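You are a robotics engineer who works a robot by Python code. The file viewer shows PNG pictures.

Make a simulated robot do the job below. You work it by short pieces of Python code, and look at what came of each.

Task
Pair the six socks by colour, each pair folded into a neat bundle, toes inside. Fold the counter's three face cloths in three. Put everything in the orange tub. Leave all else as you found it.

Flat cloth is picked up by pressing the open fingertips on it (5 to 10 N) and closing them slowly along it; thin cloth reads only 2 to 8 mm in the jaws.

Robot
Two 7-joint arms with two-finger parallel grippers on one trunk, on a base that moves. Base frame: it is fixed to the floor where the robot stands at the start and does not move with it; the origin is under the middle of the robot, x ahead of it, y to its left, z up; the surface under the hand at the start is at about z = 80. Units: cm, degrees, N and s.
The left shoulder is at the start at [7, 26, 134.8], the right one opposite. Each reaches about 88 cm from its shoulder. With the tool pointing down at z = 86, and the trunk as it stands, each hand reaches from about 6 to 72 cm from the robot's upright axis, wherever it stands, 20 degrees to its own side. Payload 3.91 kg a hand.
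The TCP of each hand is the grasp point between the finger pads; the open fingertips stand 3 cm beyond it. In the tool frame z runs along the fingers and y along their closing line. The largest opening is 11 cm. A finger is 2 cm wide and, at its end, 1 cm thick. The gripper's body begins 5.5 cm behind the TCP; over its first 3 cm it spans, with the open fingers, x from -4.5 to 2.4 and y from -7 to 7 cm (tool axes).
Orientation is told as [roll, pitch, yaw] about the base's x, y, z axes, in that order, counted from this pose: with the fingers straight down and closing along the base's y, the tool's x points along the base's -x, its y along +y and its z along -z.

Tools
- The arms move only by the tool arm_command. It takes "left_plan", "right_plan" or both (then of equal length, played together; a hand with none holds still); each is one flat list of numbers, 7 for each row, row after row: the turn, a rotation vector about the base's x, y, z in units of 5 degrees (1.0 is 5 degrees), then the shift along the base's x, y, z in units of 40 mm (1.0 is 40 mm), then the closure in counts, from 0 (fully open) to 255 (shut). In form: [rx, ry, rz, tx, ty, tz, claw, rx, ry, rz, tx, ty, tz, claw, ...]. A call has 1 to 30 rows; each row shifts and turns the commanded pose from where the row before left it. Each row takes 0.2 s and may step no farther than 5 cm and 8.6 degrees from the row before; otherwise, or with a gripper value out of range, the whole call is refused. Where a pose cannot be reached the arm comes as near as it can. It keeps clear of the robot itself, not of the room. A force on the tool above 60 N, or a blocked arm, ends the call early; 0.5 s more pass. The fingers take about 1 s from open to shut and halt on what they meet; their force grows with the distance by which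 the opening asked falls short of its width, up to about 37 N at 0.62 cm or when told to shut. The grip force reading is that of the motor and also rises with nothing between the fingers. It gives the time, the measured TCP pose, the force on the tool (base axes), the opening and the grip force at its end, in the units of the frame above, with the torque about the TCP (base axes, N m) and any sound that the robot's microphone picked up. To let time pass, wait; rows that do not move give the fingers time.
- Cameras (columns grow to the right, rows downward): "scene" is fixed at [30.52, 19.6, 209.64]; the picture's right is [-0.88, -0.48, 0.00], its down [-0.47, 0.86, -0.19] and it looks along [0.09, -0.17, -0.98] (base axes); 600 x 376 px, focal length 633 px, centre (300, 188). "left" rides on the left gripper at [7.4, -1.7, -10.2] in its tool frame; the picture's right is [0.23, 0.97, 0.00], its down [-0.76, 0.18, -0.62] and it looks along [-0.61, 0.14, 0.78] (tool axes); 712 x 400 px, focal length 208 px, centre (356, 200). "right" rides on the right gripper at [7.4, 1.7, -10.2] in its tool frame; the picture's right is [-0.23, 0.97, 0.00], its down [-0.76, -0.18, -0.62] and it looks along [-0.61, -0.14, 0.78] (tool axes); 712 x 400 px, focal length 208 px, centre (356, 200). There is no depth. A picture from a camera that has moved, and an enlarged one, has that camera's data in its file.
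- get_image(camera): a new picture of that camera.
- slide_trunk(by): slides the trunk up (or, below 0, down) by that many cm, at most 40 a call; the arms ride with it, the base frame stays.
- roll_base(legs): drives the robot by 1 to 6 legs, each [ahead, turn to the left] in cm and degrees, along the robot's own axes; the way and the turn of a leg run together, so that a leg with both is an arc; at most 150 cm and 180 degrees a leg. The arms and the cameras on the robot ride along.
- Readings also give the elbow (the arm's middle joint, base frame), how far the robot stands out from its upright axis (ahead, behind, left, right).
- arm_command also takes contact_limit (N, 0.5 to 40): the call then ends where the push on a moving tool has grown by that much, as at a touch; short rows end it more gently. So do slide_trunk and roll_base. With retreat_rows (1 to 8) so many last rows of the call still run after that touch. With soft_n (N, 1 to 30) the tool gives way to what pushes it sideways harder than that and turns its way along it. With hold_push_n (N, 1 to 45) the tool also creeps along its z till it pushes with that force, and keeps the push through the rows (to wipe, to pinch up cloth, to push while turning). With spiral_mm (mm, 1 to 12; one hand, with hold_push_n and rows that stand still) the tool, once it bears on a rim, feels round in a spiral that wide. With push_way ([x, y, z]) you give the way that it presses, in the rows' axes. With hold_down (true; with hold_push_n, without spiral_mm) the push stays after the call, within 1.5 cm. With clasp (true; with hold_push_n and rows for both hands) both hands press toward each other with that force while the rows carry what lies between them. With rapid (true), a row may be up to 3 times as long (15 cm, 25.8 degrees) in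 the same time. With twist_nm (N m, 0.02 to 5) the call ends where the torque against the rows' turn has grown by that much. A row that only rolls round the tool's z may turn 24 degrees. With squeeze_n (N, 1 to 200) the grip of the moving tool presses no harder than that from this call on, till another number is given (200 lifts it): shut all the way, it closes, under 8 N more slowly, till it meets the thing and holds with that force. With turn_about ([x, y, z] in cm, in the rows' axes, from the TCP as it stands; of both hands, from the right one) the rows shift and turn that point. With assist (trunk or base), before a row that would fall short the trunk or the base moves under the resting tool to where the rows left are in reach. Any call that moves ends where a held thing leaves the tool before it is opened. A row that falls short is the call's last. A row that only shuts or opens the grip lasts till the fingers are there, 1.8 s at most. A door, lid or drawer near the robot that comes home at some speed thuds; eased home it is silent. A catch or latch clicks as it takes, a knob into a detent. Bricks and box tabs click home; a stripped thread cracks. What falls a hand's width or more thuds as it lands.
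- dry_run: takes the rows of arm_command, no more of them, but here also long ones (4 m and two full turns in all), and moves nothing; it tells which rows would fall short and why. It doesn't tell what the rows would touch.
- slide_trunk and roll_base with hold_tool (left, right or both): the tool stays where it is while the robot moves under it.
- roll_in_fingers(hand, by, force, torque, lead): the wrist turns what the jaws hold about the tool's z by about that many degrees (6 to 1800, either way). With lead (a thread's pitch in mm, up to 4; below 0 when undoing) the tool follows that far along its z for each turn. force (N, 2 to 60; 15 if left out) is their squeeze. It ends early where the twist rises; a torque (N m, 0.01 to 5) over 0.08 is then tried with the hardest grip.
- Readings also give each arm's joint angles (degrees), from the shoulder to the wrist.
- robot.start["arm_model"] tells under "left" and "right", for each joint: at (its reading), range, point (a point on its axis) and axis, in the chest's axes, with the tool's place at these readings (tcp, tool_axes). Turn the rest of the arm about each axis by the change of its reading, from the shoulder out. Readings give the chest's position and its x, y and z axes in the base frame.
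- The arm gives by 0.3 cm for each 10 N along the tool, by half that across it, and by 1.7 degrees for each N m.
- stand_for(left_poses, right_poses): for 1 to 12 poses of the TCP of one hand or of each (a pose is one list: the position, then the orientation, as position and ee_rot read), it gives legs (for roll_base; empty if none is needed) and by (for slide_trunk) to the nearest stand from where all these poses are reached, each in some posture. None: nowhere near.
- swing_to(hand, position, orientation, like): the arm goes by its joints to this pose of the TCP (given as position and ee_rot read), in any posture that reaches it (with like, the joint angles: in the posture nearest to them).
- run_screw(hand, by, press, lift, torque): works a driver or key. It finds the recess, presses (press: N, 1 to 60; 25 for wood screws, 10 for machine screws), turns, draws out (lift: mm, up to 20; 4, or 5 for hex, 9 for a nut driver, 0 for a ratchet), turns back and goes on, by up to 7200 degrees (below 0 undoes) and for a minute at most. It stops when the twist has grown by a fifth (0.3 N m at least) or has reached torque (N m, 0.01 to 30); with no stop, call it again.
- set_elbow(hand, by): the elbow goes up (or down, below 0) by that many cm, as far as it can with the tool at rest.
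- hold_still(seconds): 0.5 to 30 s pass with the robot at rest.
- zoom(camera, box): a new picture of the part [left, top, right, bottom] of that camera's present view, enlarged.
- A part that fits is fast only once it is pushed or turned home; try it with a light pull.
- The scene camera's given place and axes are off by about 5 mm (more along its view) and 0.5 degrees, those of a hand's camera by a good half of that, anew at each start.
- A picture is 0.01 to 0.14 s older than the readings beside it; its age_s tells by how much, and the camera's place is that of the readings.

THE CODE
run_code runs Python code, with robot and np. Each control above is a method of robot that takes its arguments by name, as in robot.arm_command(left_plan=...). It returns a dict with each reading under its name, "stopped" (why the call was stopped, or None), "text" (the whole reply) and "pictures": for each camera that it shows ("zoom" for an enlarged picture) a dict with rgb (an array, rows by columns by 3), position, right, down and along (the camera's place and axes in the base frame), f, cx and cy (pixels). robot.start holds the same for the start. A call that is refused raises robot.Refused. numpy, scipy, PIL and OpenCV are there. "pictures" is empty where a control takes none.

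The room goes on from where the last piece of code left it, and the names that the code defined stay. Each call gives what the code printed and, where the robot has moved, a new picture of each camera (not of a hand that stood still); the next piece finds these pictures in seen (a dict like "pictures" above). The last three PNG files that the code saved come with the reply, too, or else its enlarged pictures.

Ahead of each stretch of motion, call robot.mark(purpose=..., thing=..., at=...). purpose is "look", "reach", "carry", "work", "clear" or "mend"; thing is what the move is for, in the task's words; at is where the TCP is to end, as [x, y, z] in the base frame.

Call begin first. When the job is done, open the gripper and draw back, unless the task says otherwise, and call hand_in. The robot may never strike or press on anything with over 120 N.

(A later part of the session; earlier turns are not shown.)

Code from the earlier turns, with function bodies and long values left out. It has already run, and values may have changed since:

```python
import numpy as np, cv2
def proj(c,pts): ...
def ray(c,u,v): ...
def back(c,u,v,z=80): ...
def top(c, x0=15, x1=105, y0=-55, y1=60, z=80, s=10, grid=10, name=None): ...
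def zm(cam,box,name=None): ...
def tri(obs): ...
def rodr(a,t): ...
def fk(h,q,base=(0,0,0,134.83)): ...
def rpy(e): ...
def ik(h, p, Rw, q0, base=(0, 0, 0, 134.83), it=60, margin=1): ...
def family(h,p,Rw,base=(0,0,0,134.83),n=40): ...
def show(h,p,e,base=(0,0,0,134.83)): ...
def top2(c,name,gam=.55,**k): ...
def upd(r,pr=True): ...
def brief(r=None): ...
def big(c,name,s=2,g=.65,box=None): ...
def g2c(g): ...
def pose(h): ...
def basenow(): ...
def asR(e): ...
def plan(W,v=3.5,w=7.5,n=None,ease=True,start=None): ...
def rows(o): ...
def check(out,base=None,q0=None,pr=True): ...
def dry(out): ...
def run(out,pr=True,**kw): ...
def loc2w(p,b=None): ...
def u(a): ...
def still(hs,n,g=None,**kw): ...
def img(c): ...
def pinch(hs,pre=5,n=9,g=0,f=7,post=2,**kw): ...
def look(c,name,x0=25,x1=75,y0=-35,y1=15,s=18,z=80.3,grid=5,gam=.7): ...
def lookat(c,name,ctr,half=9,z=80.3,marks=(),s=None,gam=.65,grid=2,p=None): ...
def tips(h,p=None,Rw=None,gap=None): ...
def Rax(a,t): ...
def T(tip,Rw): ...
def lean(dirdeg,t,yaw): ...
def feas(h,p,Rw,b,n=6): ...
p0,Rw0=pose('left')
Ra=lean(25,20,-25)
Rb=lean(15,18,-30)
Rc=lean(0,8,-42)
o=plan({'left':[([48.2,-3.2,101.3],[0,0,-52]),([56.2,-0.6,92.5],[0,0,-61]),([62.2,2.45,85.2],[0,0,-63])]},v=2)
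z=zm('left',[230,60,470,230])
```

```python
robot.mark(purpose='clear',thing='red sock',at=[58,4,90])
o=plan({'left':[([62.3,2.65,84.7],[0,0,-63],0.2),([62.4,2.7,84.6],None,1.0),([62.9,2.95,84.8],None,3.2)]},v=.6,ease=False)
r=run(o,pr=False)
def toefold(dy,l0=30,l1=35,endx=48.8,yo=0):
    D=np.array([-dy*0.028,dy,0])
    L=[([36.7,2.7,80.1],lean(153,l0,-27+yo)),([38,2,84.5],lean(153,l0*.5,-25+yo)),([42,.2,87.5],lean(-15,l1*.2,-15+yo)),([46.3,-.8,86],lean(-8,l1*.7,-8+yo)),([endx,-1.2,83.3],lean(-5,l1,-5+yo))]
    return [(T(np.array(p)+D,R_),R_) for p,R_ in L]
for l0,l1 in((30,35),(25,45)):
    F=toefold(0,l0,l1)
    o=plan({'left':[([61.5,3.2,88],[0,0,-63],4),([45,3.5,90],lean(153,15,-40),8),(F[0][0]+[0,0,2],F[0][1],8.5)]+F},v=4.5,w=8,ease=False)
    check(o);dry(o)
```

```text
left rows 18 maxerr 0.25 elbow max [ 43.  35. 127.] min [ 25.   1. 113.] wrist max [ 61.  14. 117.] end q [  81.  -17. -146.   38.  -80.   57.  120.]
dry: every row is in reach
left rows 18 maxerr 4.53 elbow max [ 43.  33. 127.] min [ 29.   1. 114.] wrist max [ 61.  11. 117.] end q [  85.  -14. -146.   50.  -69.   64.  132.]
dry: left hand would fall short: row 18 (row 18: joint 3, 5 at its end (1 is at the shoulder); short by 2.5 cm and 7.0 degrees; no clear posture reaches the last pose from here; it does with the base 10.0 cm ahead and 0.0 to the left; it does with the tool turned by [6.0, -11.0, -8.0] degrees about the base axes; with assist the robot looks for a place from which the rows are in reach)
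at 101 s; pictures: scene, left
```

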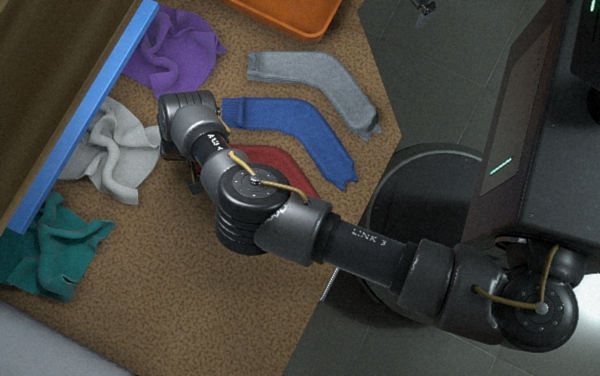

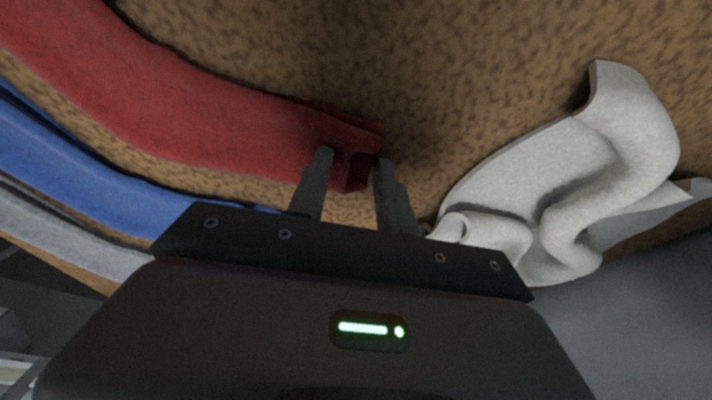

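```python
robot.mark(purpose='reach',thing='red pair of socks (toes)',at=[35.3,3.4,82.8])
F=toefold(0,32,33)
o=plan({'left':[([61.8,3.1,88],[0,0,-63],3.6),([45,3.5,90],lean(153,15,-40),8),(F[0][0]+[0,0,2.5],F[0][1],8.6)]},v=3.8)
check(o);r=run(o)
p=lookat('left','a.png',(40,2),half=11,marks=tips('left'));p=look('scene','b.png',y0=-25,y1=25)
```

```text
left rows 10 maxerr 0.01 elbow max [ 43.  36. 126.] min [ 24.  11. 113.] wrist max [ 61.  14. 116.] end q [  63.   47. -112.  134.  -26.  -58.  100.]
t 103.7 stopped: None base [3.77, -21.03, 11.5] chest [3.89, -20.81, 126.77]
  left [35.32, 3.43, 85.18] [0.1, -31.7, -27.0] F [-0.1, -0.5, -0.2] gap 8.52 0.0 elb [24.5, 35.9, 113.1] q [63.4, 46.3, -111.8, 134.4, -28.3, -58.1, 102.0]
  right [41.73, -45.02, 90.02] [0.0, -0.3, 63.2] F [-0.1, -0.2, -0.3] gap 11.01 0.0 elb [46.6, -67.0, 123.3] q [85.0, 51.8, -113.0, 139.0, -73.7, -22.3, 123.2]
  * left joints allow a turn about the tool's z of : [270.0, -70.0]
at 104 s; pictures: scene, left, a.png, b.png
```

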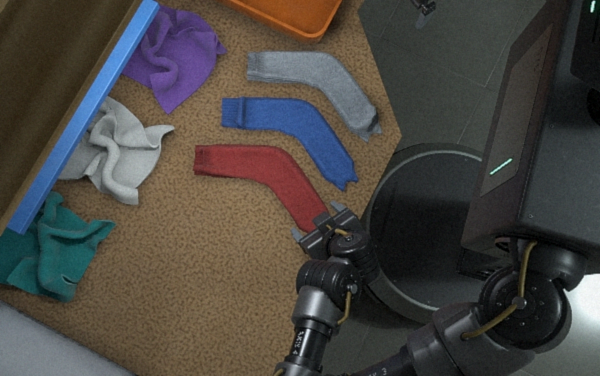

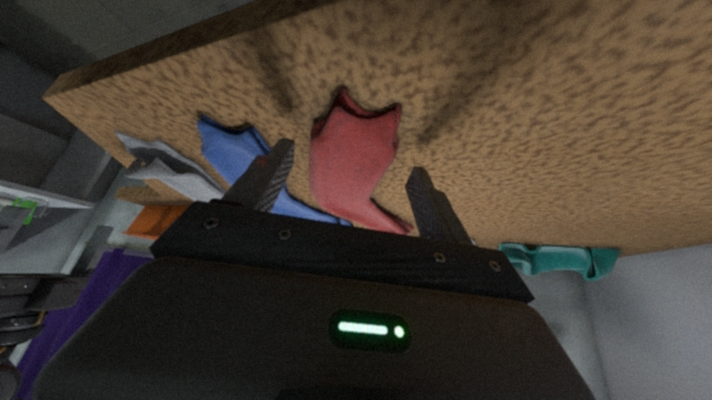

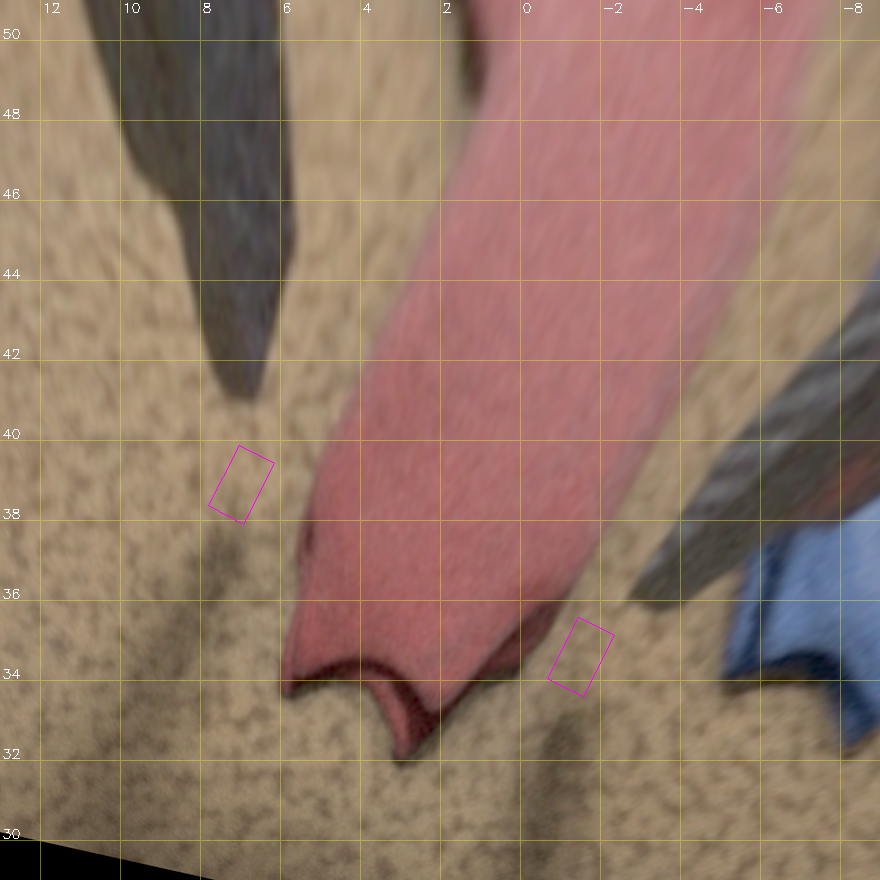

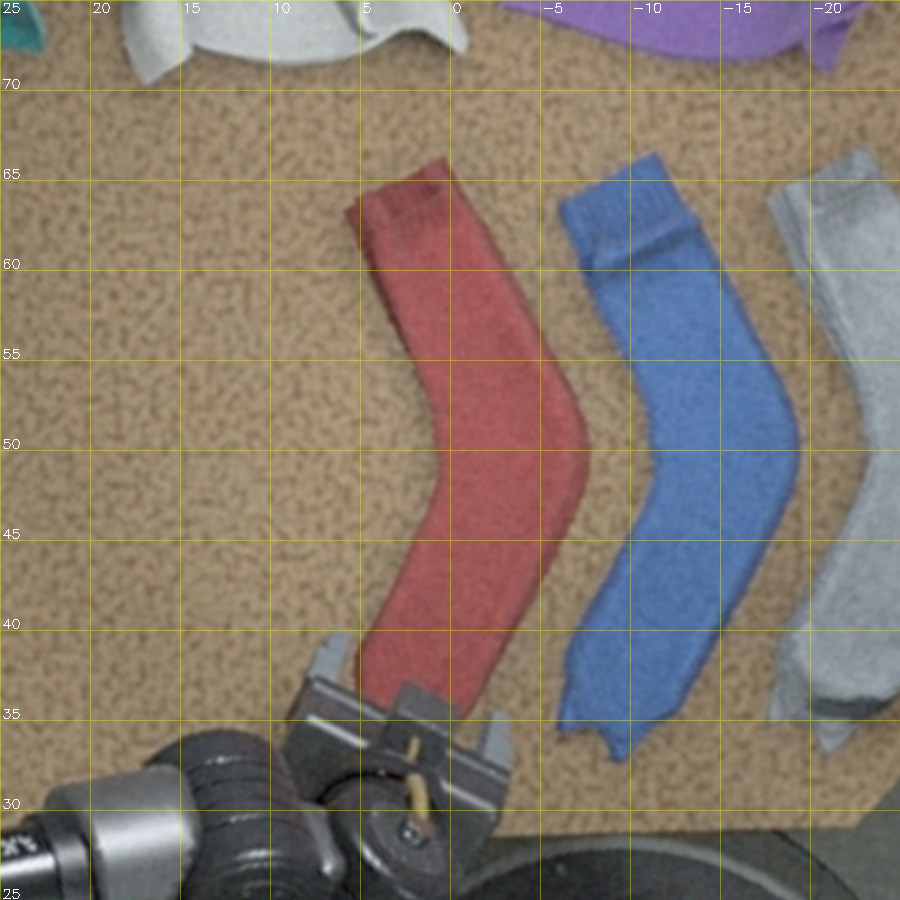

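```python
o=plan({'left':[(T([36.8,2.6,80.7],F[0][1]),F[0][1],8.2)]},v=1,ease=False)
r=run(o,pr=False)
r=pinch('left',pre=4,n=10,f=4,push_way=[0,0,-1])
def tip(h):
    p,Rw=pose(h);return p-Rw@[0,0,3]
print(tip('left'))
z=zm('left',[270,70,450,220]);big(z,'a.png',s=2);p=look('scene','b.png',y0=-25,y1=25)
```

```text
t 115.4 stopped: None base [3.77, -21.03, 11.6] chest [3.86, -20.82, 126.76]
  left [35.32, 3.31, 83.06] [0.2, -32.3, -27.2] F [-1.1, 0.5, 4.1] gap 0.87 8.7 elb [22.11, 36.2, 110.7] q [56.4, 47.7, -108.8, 131.1, -19.7, -57.4, 89.8]
  right [41.72, -45.03, 90.01] [0.0, -0.3, 63.2] F [-0.2, 0.0, -0.3] gap 11.01 0.2 elb [46.6, -67.0, 123.3] q [85.0, 51.7, -113.0, 139.0, -73.7, -22.3, 123.2]
  * left_mean force : [-0.85, -0.02, 3.9]
  * right_mean force : [-0.15, 0.14, -0.24]
  * left joints allow a turn about the tool's z of : [260.0, -80.0]
[36.75056321  2.58656434 80.52422995]
at 115 s; pictures: scene, left, a.png, b.png
```

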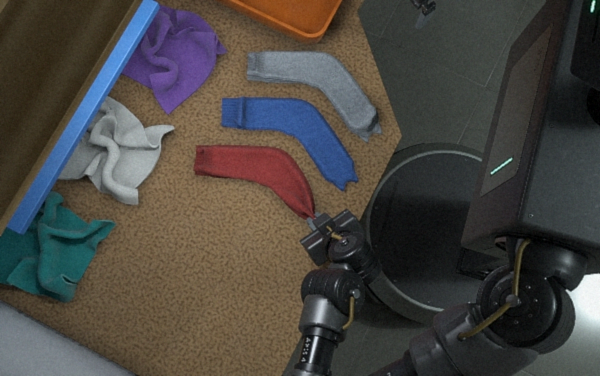

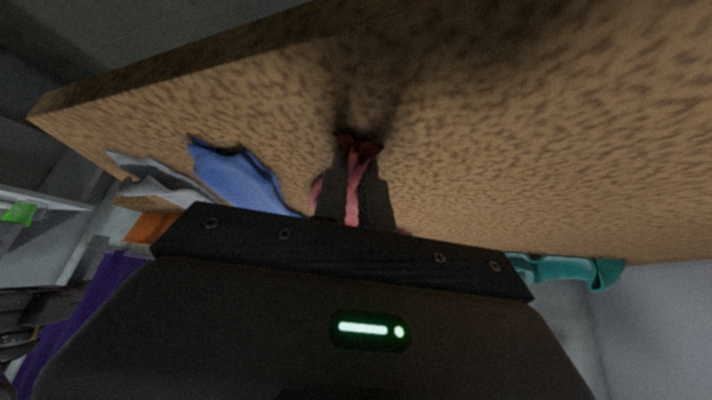

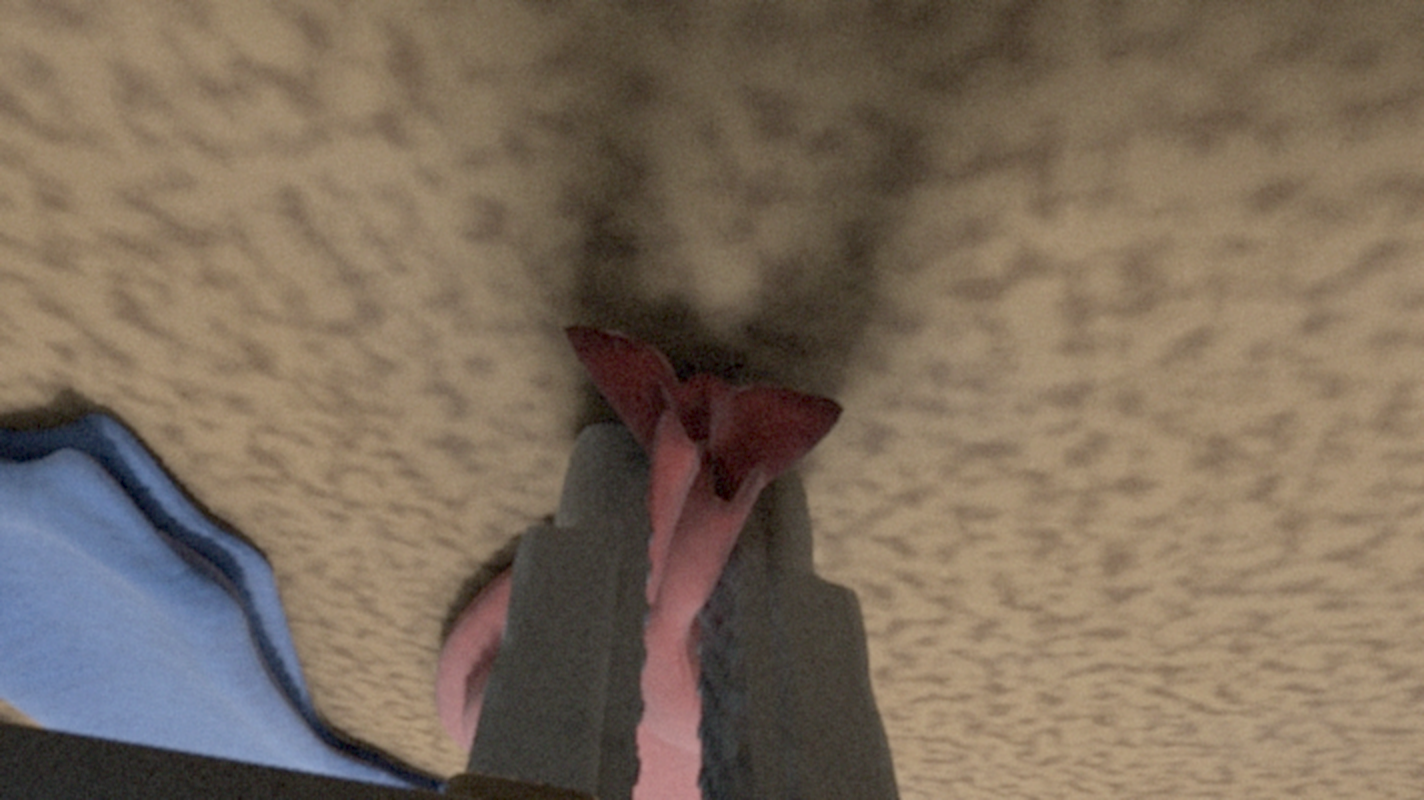

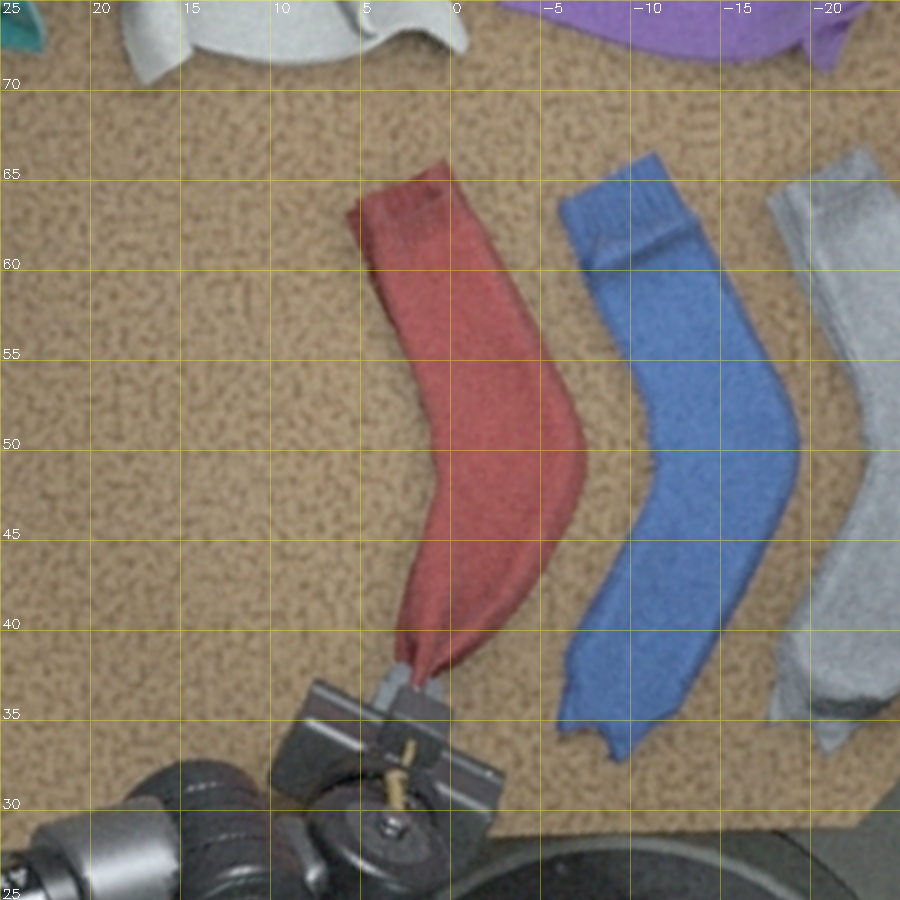

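```python
robot.mark(purpose='work',thing='red pair of socks (fold the toes in)',at=[50.4,-1.3,85.8])
o=plan({'left':F[1:]},v=1.5,w=6)
check(o);r=run(o)
print(tip('left'))
z=zm('left',[230,30,470,230]);big(z,'a.png',s=2);p=look('scene','b.png',y0=-25,y1=25)
```

```text
left rows 16 maxerr 0.02 elbow max [ 43.  36. 127.] min [ 22.   2. 111.] wrist max [ 60.  15. 117.] end q [  82.  -14. -140.   41.  -80.   51.  122.]
t 119.0 stopped: None base [3.77, -21.03, 11.6] chest [3.88, -20.79, 126.72]
  left [50.44, -1.27, 85.73] [0.2, 33.1, -4.7] F [0.2, 0.6, -0.1] gap 0.84 7.5 elb [42.7, 2.6, 120.7] q [84.3, -14.2, -143.4, 45.6, -73.7, 54.0, 128.1]
  right [41.74, -45.01, 90.03] [0.0, -0.3, 63.2] F [-0.5, 0.4, -0.3] gap 11.01 0.1 elb [46.7, -67.0, 123.3] q [85.0, 51.7, -112.9, 139.0, -73.8, -22.2, 123.3]
  * left joints allow a turn about the tool's z of : [300.0, -50.0]
[48.80807111 -1.12532374 83.21685916]
at 119 s; pictures: scene, left, a.png, b.png
```

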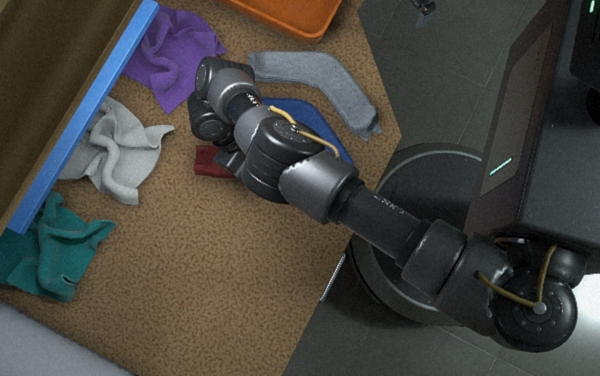

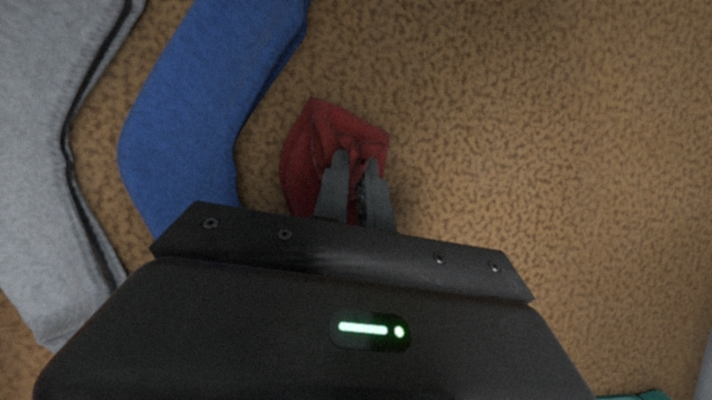

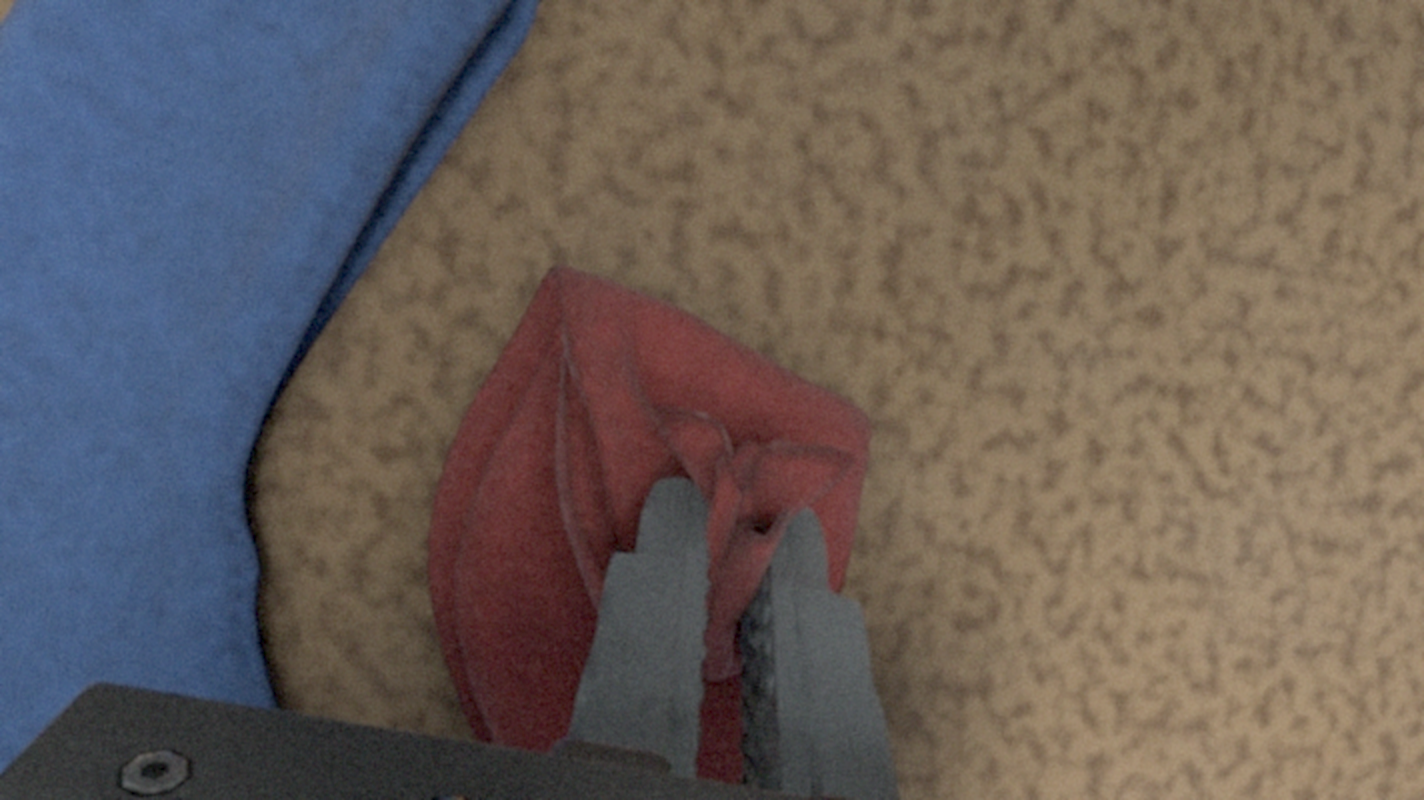

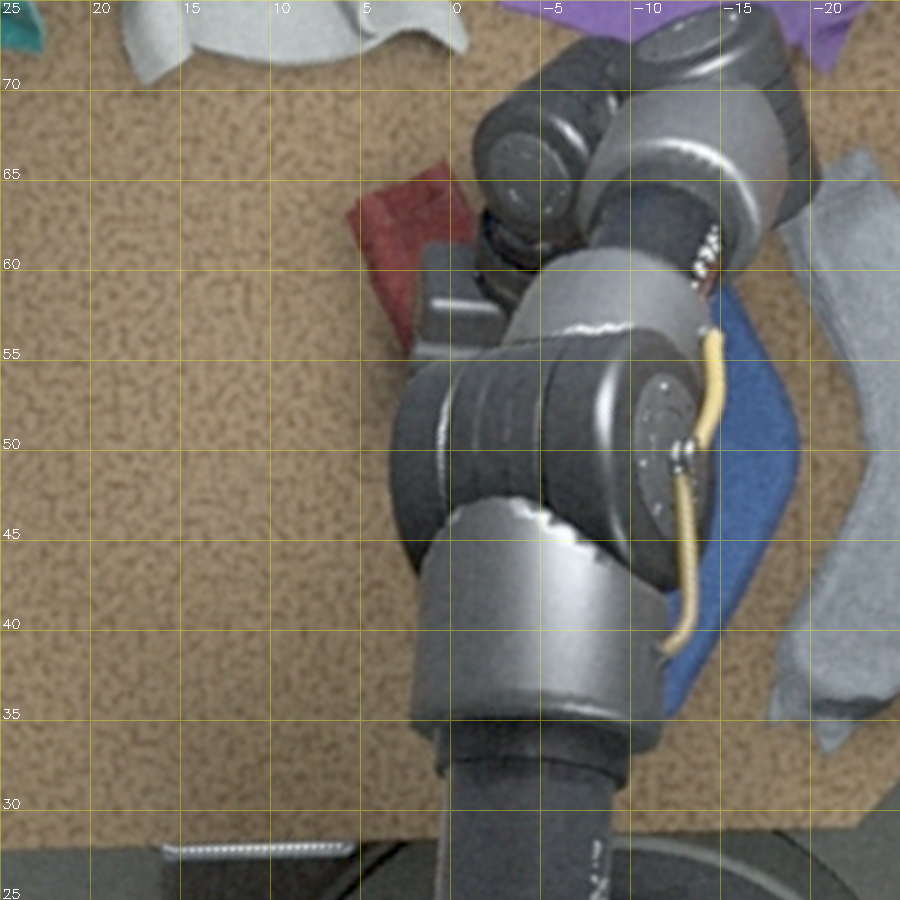

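```python
p=lookat('left','a.png',(50,-2),half=10,z=81.3,marks=tips('left'),p=z)
z2=zm('left',[320,110,410,200]);big(z2,'b.png',s=2)
```

```text
at 119 s; pictures: a.png, b.png
```

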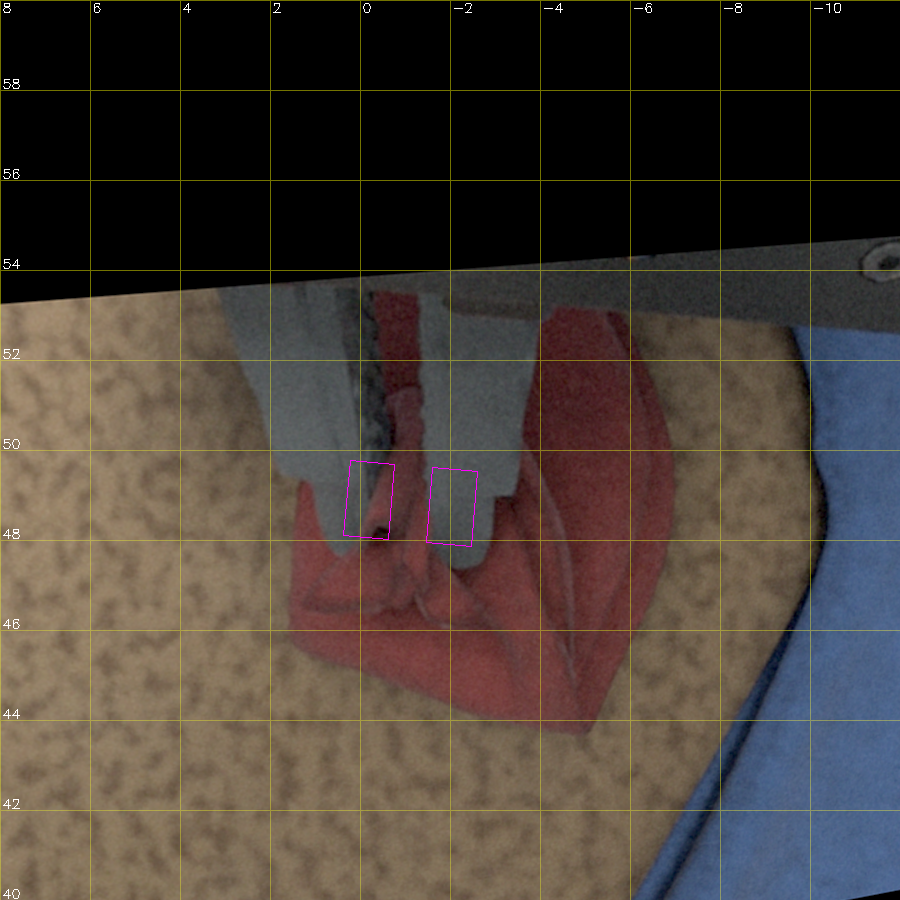

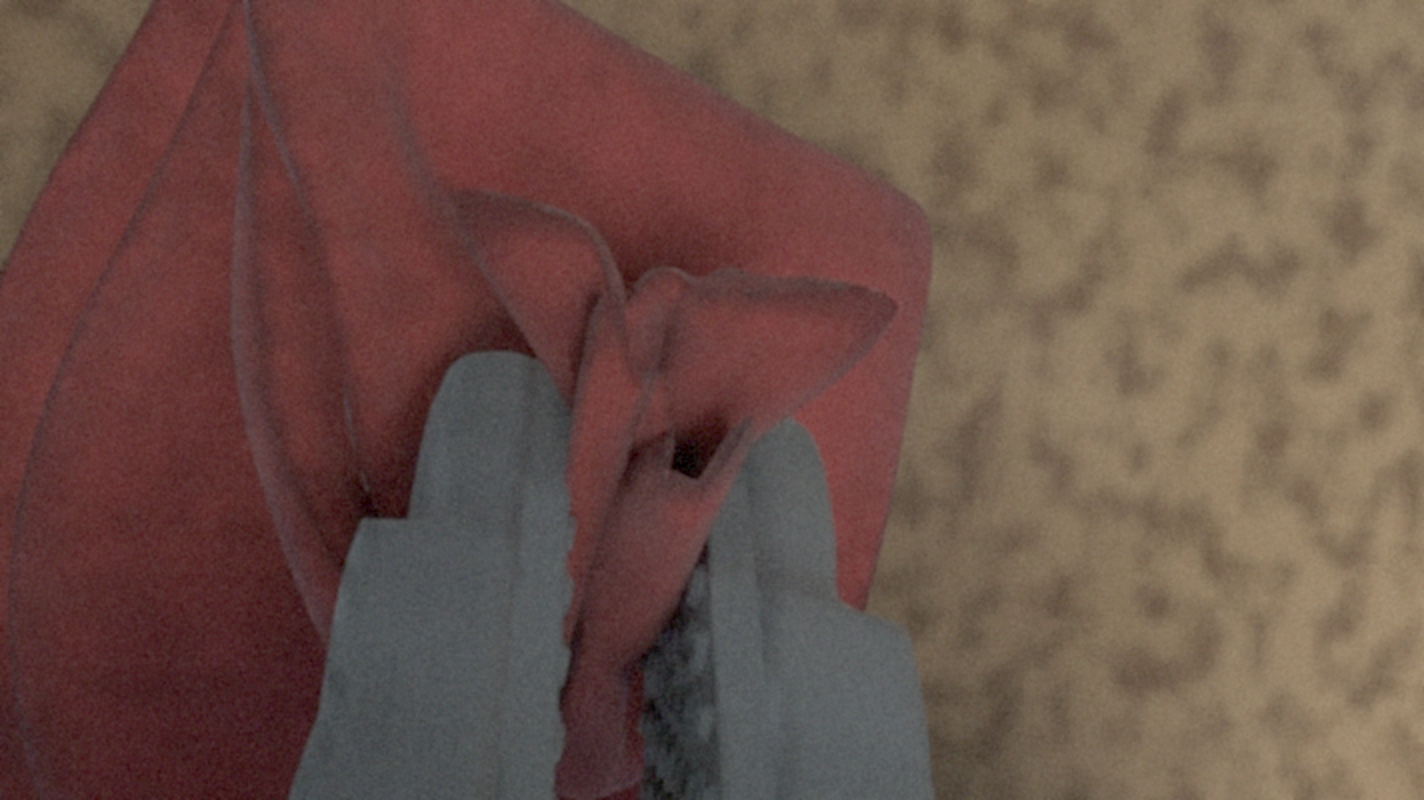

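```python
R1_=F[-1][1]
robot.mark(purpose='clear',thing='red pair of socks',at=[55,0,91])
o=plan({'left':[(T([47.9,-1.6,82.6],R1_),R1_,0)]},v=.7,ease=False);r=run(o,pr=False)
r=still('left',6,g=7.5)
Rm=lean(10,15,10)
o=plan({'left':[(T([50.5,-1.6,85.5],R1_),R1_,7.5),(T([56,0,89],Rm),Rm,7.5)]},v=2.5)
check(o);r=run(o)
z=zm('left',[200,0,500,220]);big(z,'a.png',s=2);p=lookat('left','b.png',(52,-2),half=12,z=81.3,p=z)
```

```text
t 122.9 stopped: None base [3.77, -21.03, 11.6] chest [3.89, -20.83, 126.72]
  left [49.55, -1.87, 85.06] [-0.1, 32.8, -5.0] F [0.1, 0.5, 0.0] gap 7.47 0.0 elb [42.8, 3.5, 120.5] q [83.9, -12.4, -138.8, 48.8, -74.1, 49.0, 130.2]
  right [41.74, -45.04, 90.01] [0.0, -0.3, 63.2] F [-0.4, 0.4, -0.3] gap 11.01 0.1 elb [46.6, -67.0, 123.3] q [85.0, 51.7, -113.0, 139.0, -73.8, -22.2, 123.3]
  * left_mean force : [0.2, 0.48, 0.35]
  * right_mean force : [-0.42, 0.36, -0.34]
  * left joints allow a turn about the tool's z of : [310.0, -50.0]
left rows 7 maxerr 0.01 elbow max [ 43.  12. 126.] min [ 43.   2. 121.] wrist max [ 61.  -1. 118.] end q [  91.    1. -118.   59.  -75.   27.  147.]
t 125.1 stopped: None base [3.77, -21.03, 11.6] chest [3.9, -20.85, 126.75]
  left [56.78, 0.21, 91.9] [-0.2, 15.3, 9.8] F [0.3, 0.2, -0.5] gap 7.47 0.0 elb [43.0, 11.4, 126.8] q [92.5, 0.2, -121.9, 60.5, -70.8, 30.7, 148.6]
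  right [41.74, -45.05, 90.0] [0.0, -0.3, 63.2] F [-0.2, 0.0, -0.4] gap 11.01 0.0 elb [46.6, -67.0, 123.3] q [85.0, 51.7, -113.0, 139.0, -73.7, -22.3, 123.2]
  * left joints allow a turn about the tool's z of : [340.0, -30.0]
at 125 s; pictures: scene, left, a.png, b.png
```

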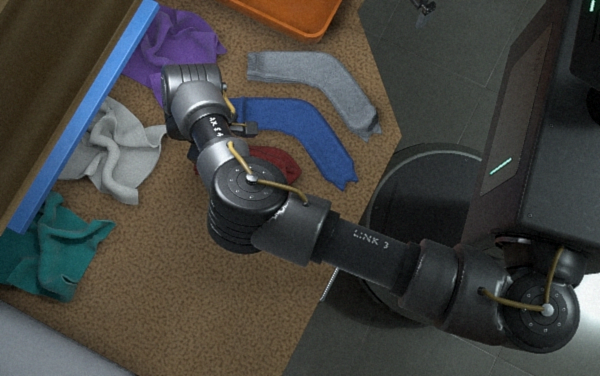

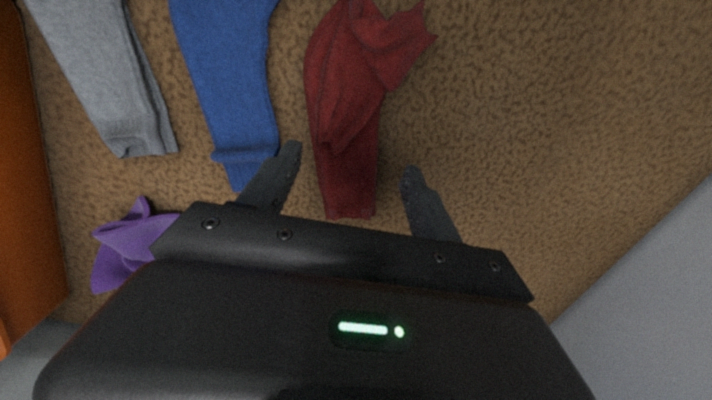

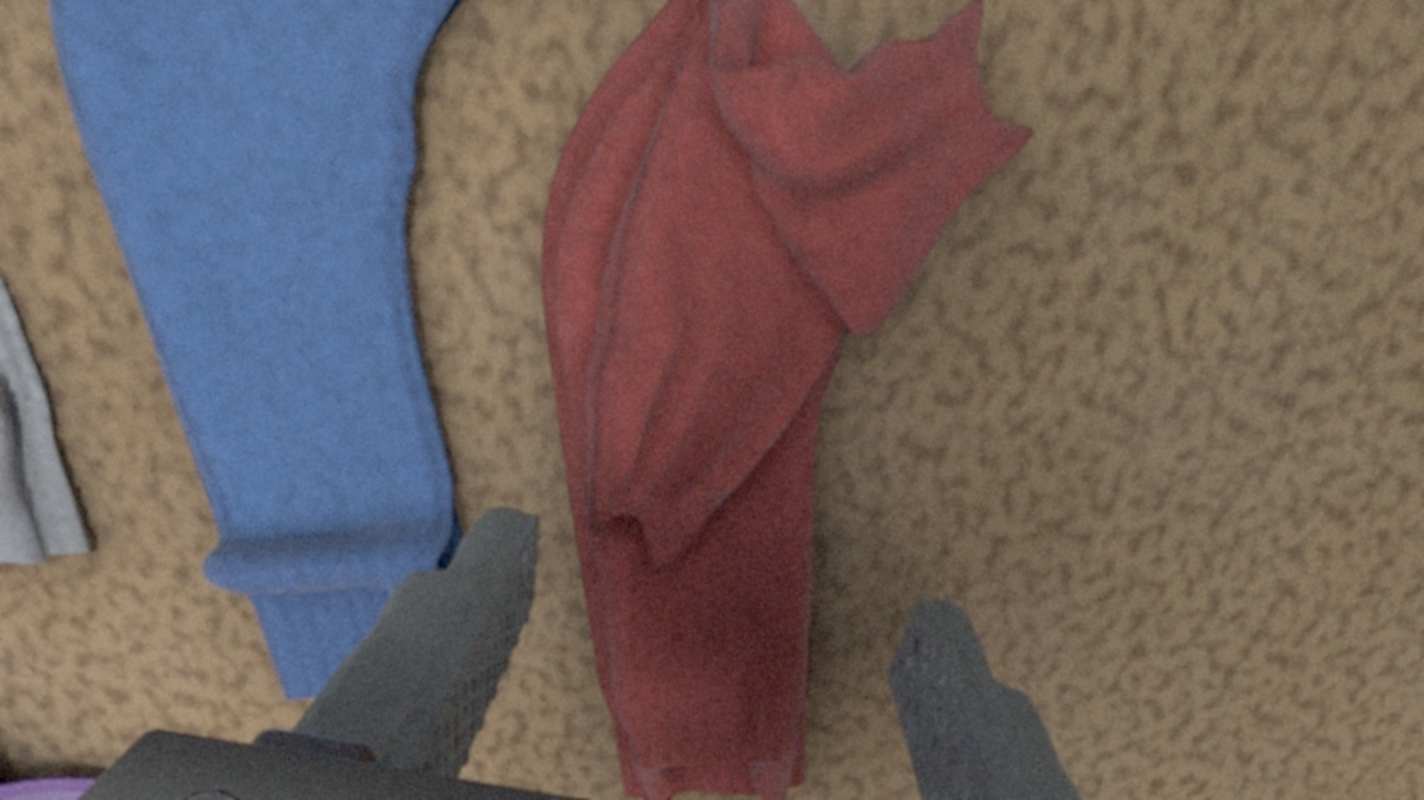

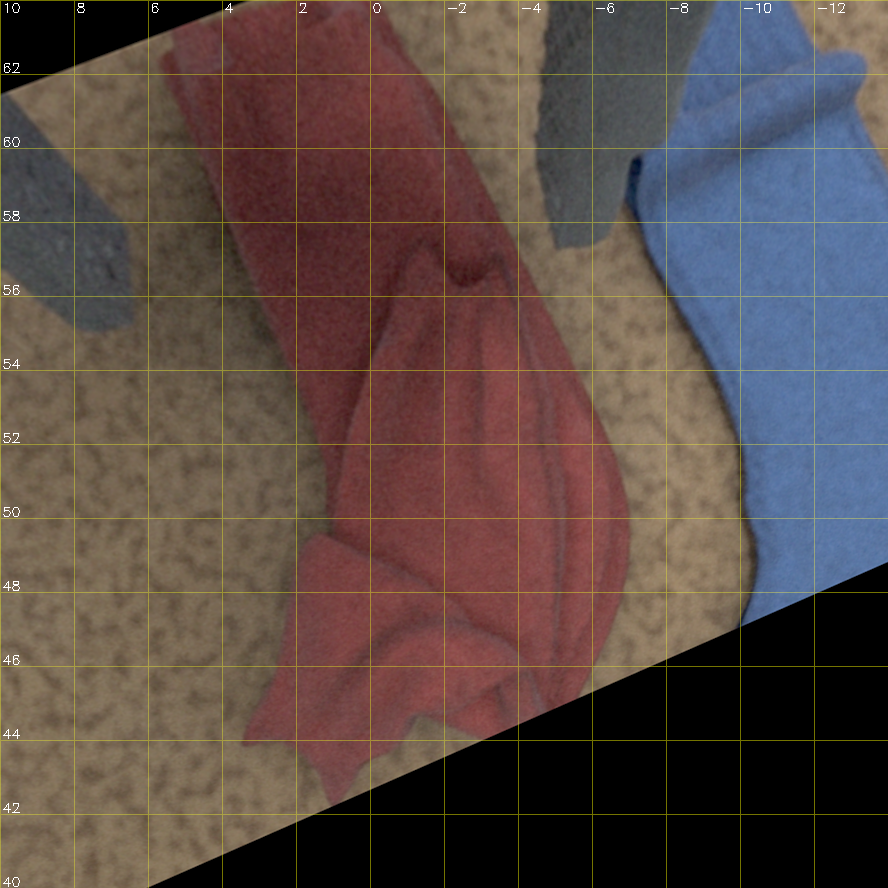

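```python
ZL=z
ZS=zm('scene',[240,125,340,195]);big(ZS,'a.png',s=2)
ZL2=zm('left',[330,0,450,100]);big(ZL2,'b.png',s=2)
```

```text
at 125 s; pictures: a.png, b.png
```

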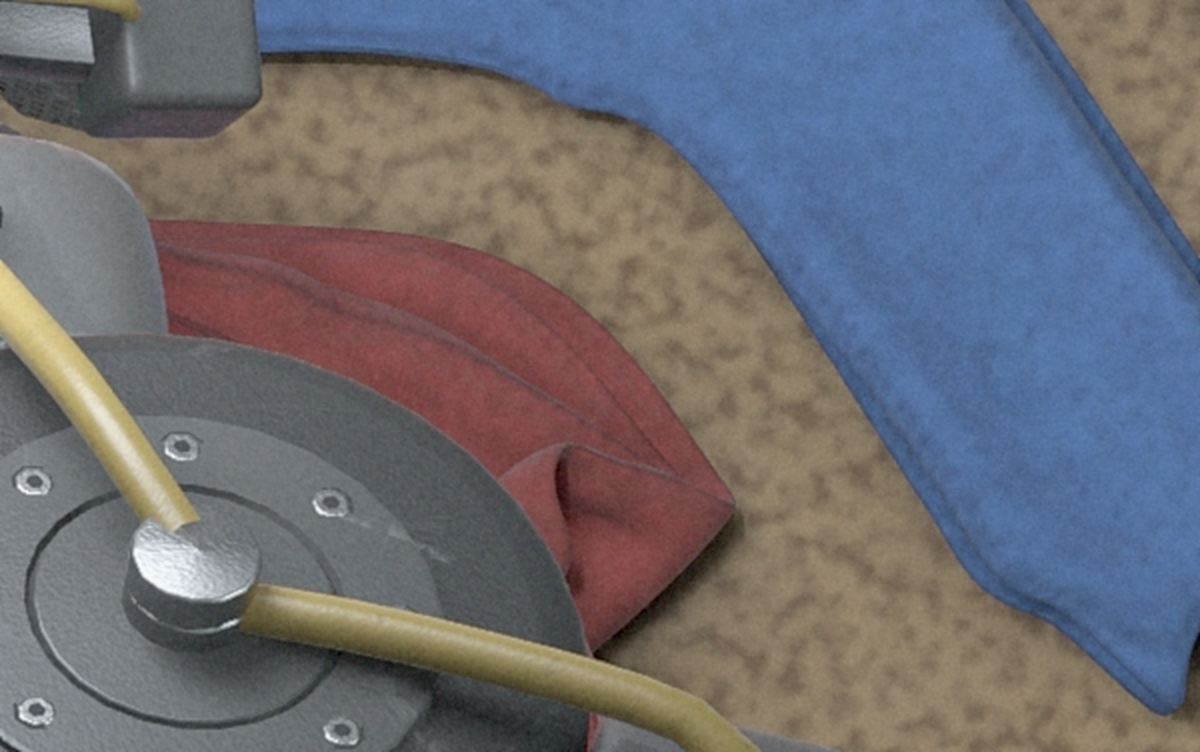

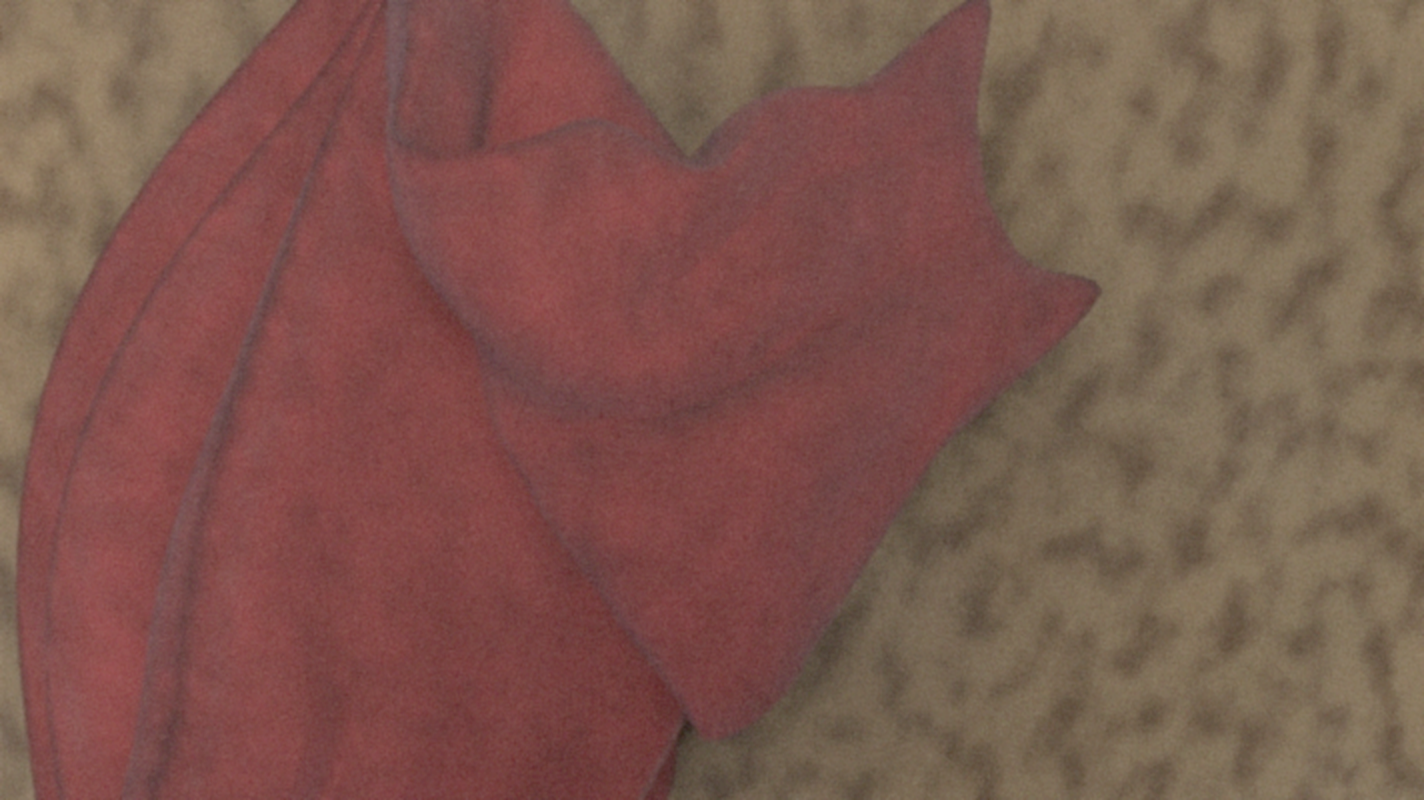

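```python
robot.mark(purpose='mend',thing='red pair of socks (outer toe fell back)',at=[37.5,5,84])
Rp=lean(150,32,-30)
o=plan({'left':[(T([44,3,89],lean(150,15,-18)),lean(150,15,-18),3),(T([38.8,4.3,85],Rp),Rp,1.0),(T([39.3,4.1,81.6],Rp),Rp,1.0)]},v=3.2)
check(o);r=run(o)
ZL3=zm('left',[260,70,460,220]);big(ZL3,'a.png',s=2)
ZS=zm('scene',[240,135,350,215]);big(ZS,'b.png',s=2)
```

```text
left rows 11 maxerr 0.01 elbow max [ 43.  37. 128.] min [ 24.  11. 114.] wrist max [ 61.  16. 119.] end q [  65.   48. -113.  129.  -23.  -49.   94.]
t 128.1 stopped: None base [3.76, -21.03, 11.6] chest [3.93, -20.85, 126.77]
  left [37.89, 4.86, 84.13] [0.3, -31.8, -29.9] F [-0.4, -0.3, -0.1] gap 0.99 0.1 elb [24.3, 36.6, 114.3] q [65.8, 47.6, -113.8, 129.0, -23.1, -50.0, 94.5]
  right [41.77, -45.05, 89.99] [0.0, -0.3, 63.2] F [-0.3, 0.2, -0.4] gap 11.01 0.1 elb [46.6, -67.0, 123.3] q [85.0, 51.7, -113.0, 139.0, -73.7, -22.3, 123.2]
  * left joints allow a turn about the tool's z of : [270.0, -80.0]
at 128 s; pictures: scene, left, a.png, b.png
```

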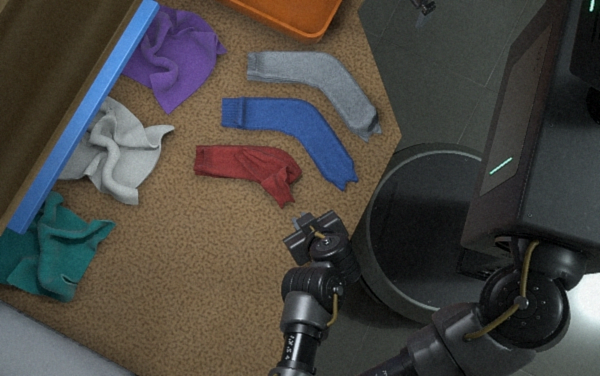

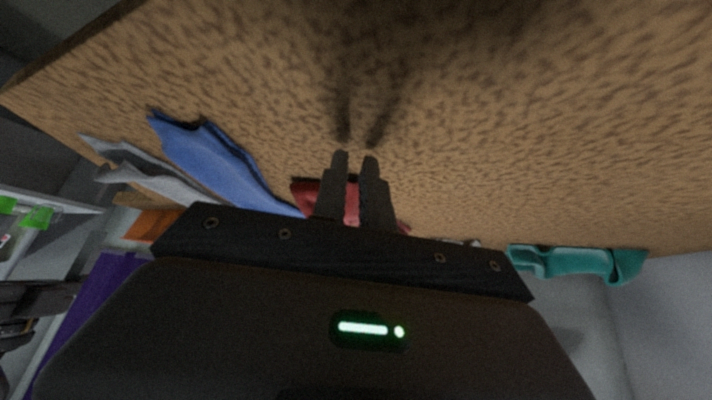

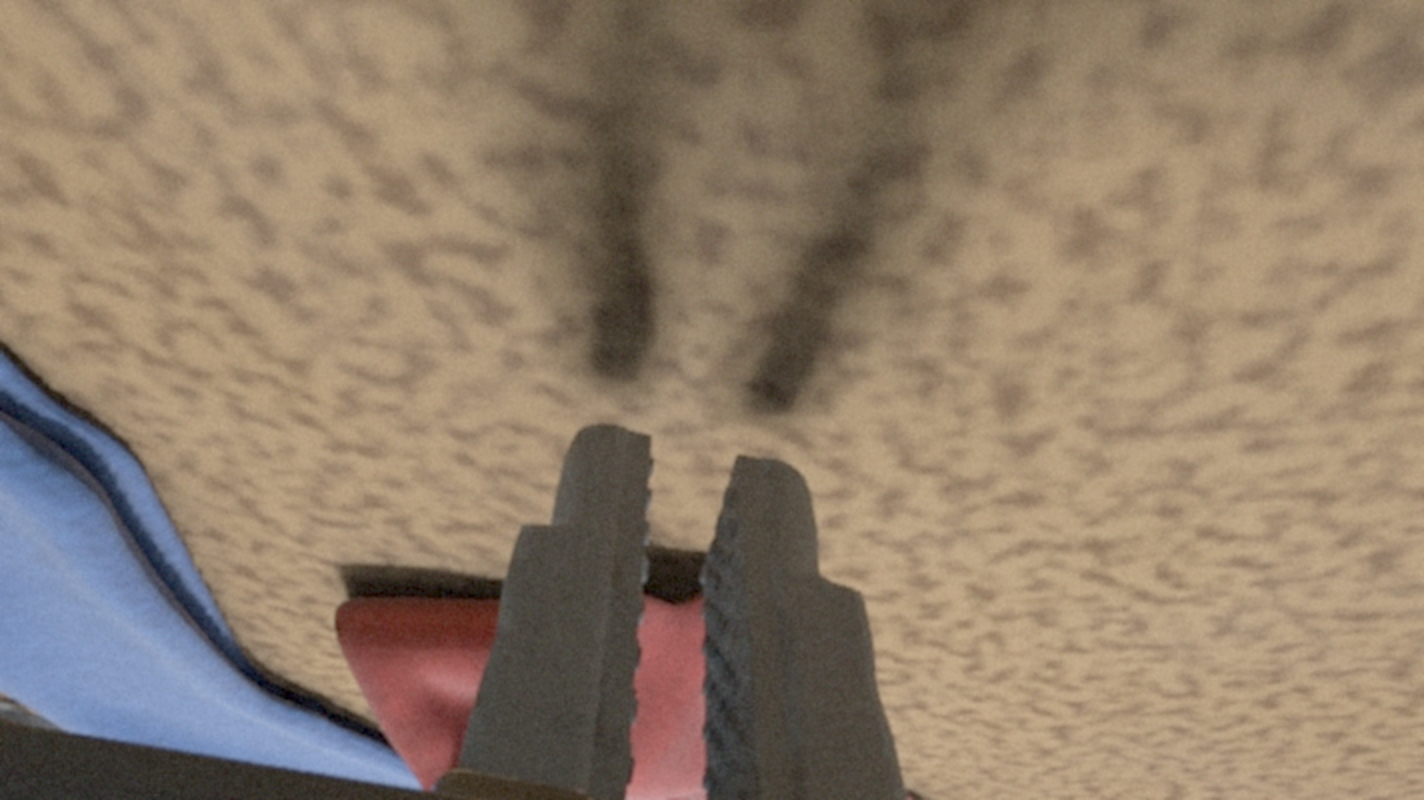

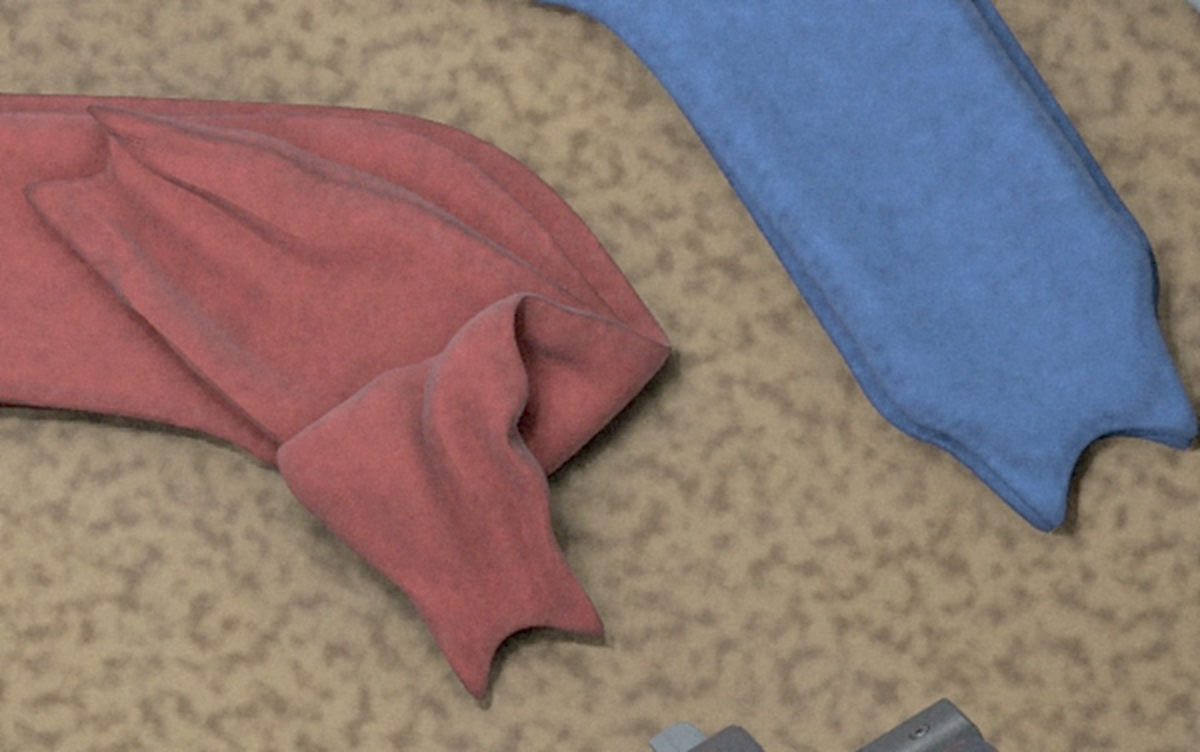

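```python
print('notch',tri([(ZL3,685/2,602/2),(ZS,520/2,630/2),(ZL2,990/2,220/2)]))
print('notch',tri([(ZL3,685/2,602/2),(ZL2,990/2,220/2)]))
print('spikeL',tri([(ZS,483/2,697/2),(ZL2,1100/2,290/2)]))
print('fold corner',tri([(ZL3,338/2,612/2),(ZS,670/2,347/2)]))
print('back corner',tri([(ZS,278/2,455/2),(ZL2,720/2,738/2)]))
print('hump',tri([(ZS,522/2,295/2),(ZL2,392/2,150/2)]))
print('inner toe',tri([(ZS,25/2,190/2),(ZL,662/2,565/2)]))
```

```text
notch (array([43.60212877,  2.05360905, 80.72860604]), [array([-7.8,  0.7]), array([-4.7,  5.6]), array([-2.3,  0. ])])
notch (array([43.60763256,  2.22100399, 80.68845884]), [array([-3.2, -0.4]), array([3.2, 4.6])])
spikeL (array([43.58417927,  3.51697011, 80.77950529]), [array([-2.1,  0.9]), array([-1.4, -4.8])])
fold corner (array([43.79995123, -5.39187463, 80.53280553]), [array([-2.5, -0.3]), array([-2. ,  0.9])])
back corner (array([49.77414208,  1.21314848, 83.02904512]), [array([ 0.3, -0.1]), array([0.2, 0.6])])
hump (array([46.7388233 , -4.11076023, 84.23729859]), [array([-1.6,  1.9]), array([-4.6, -4.7])])
inner toe (array([57.31121916, -1.33201148, 82.61040472]), [array([6.6, 3.4]), array([-1.7,  5.6])])
at 128 s; pictures: none, as the robot has not moved
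```

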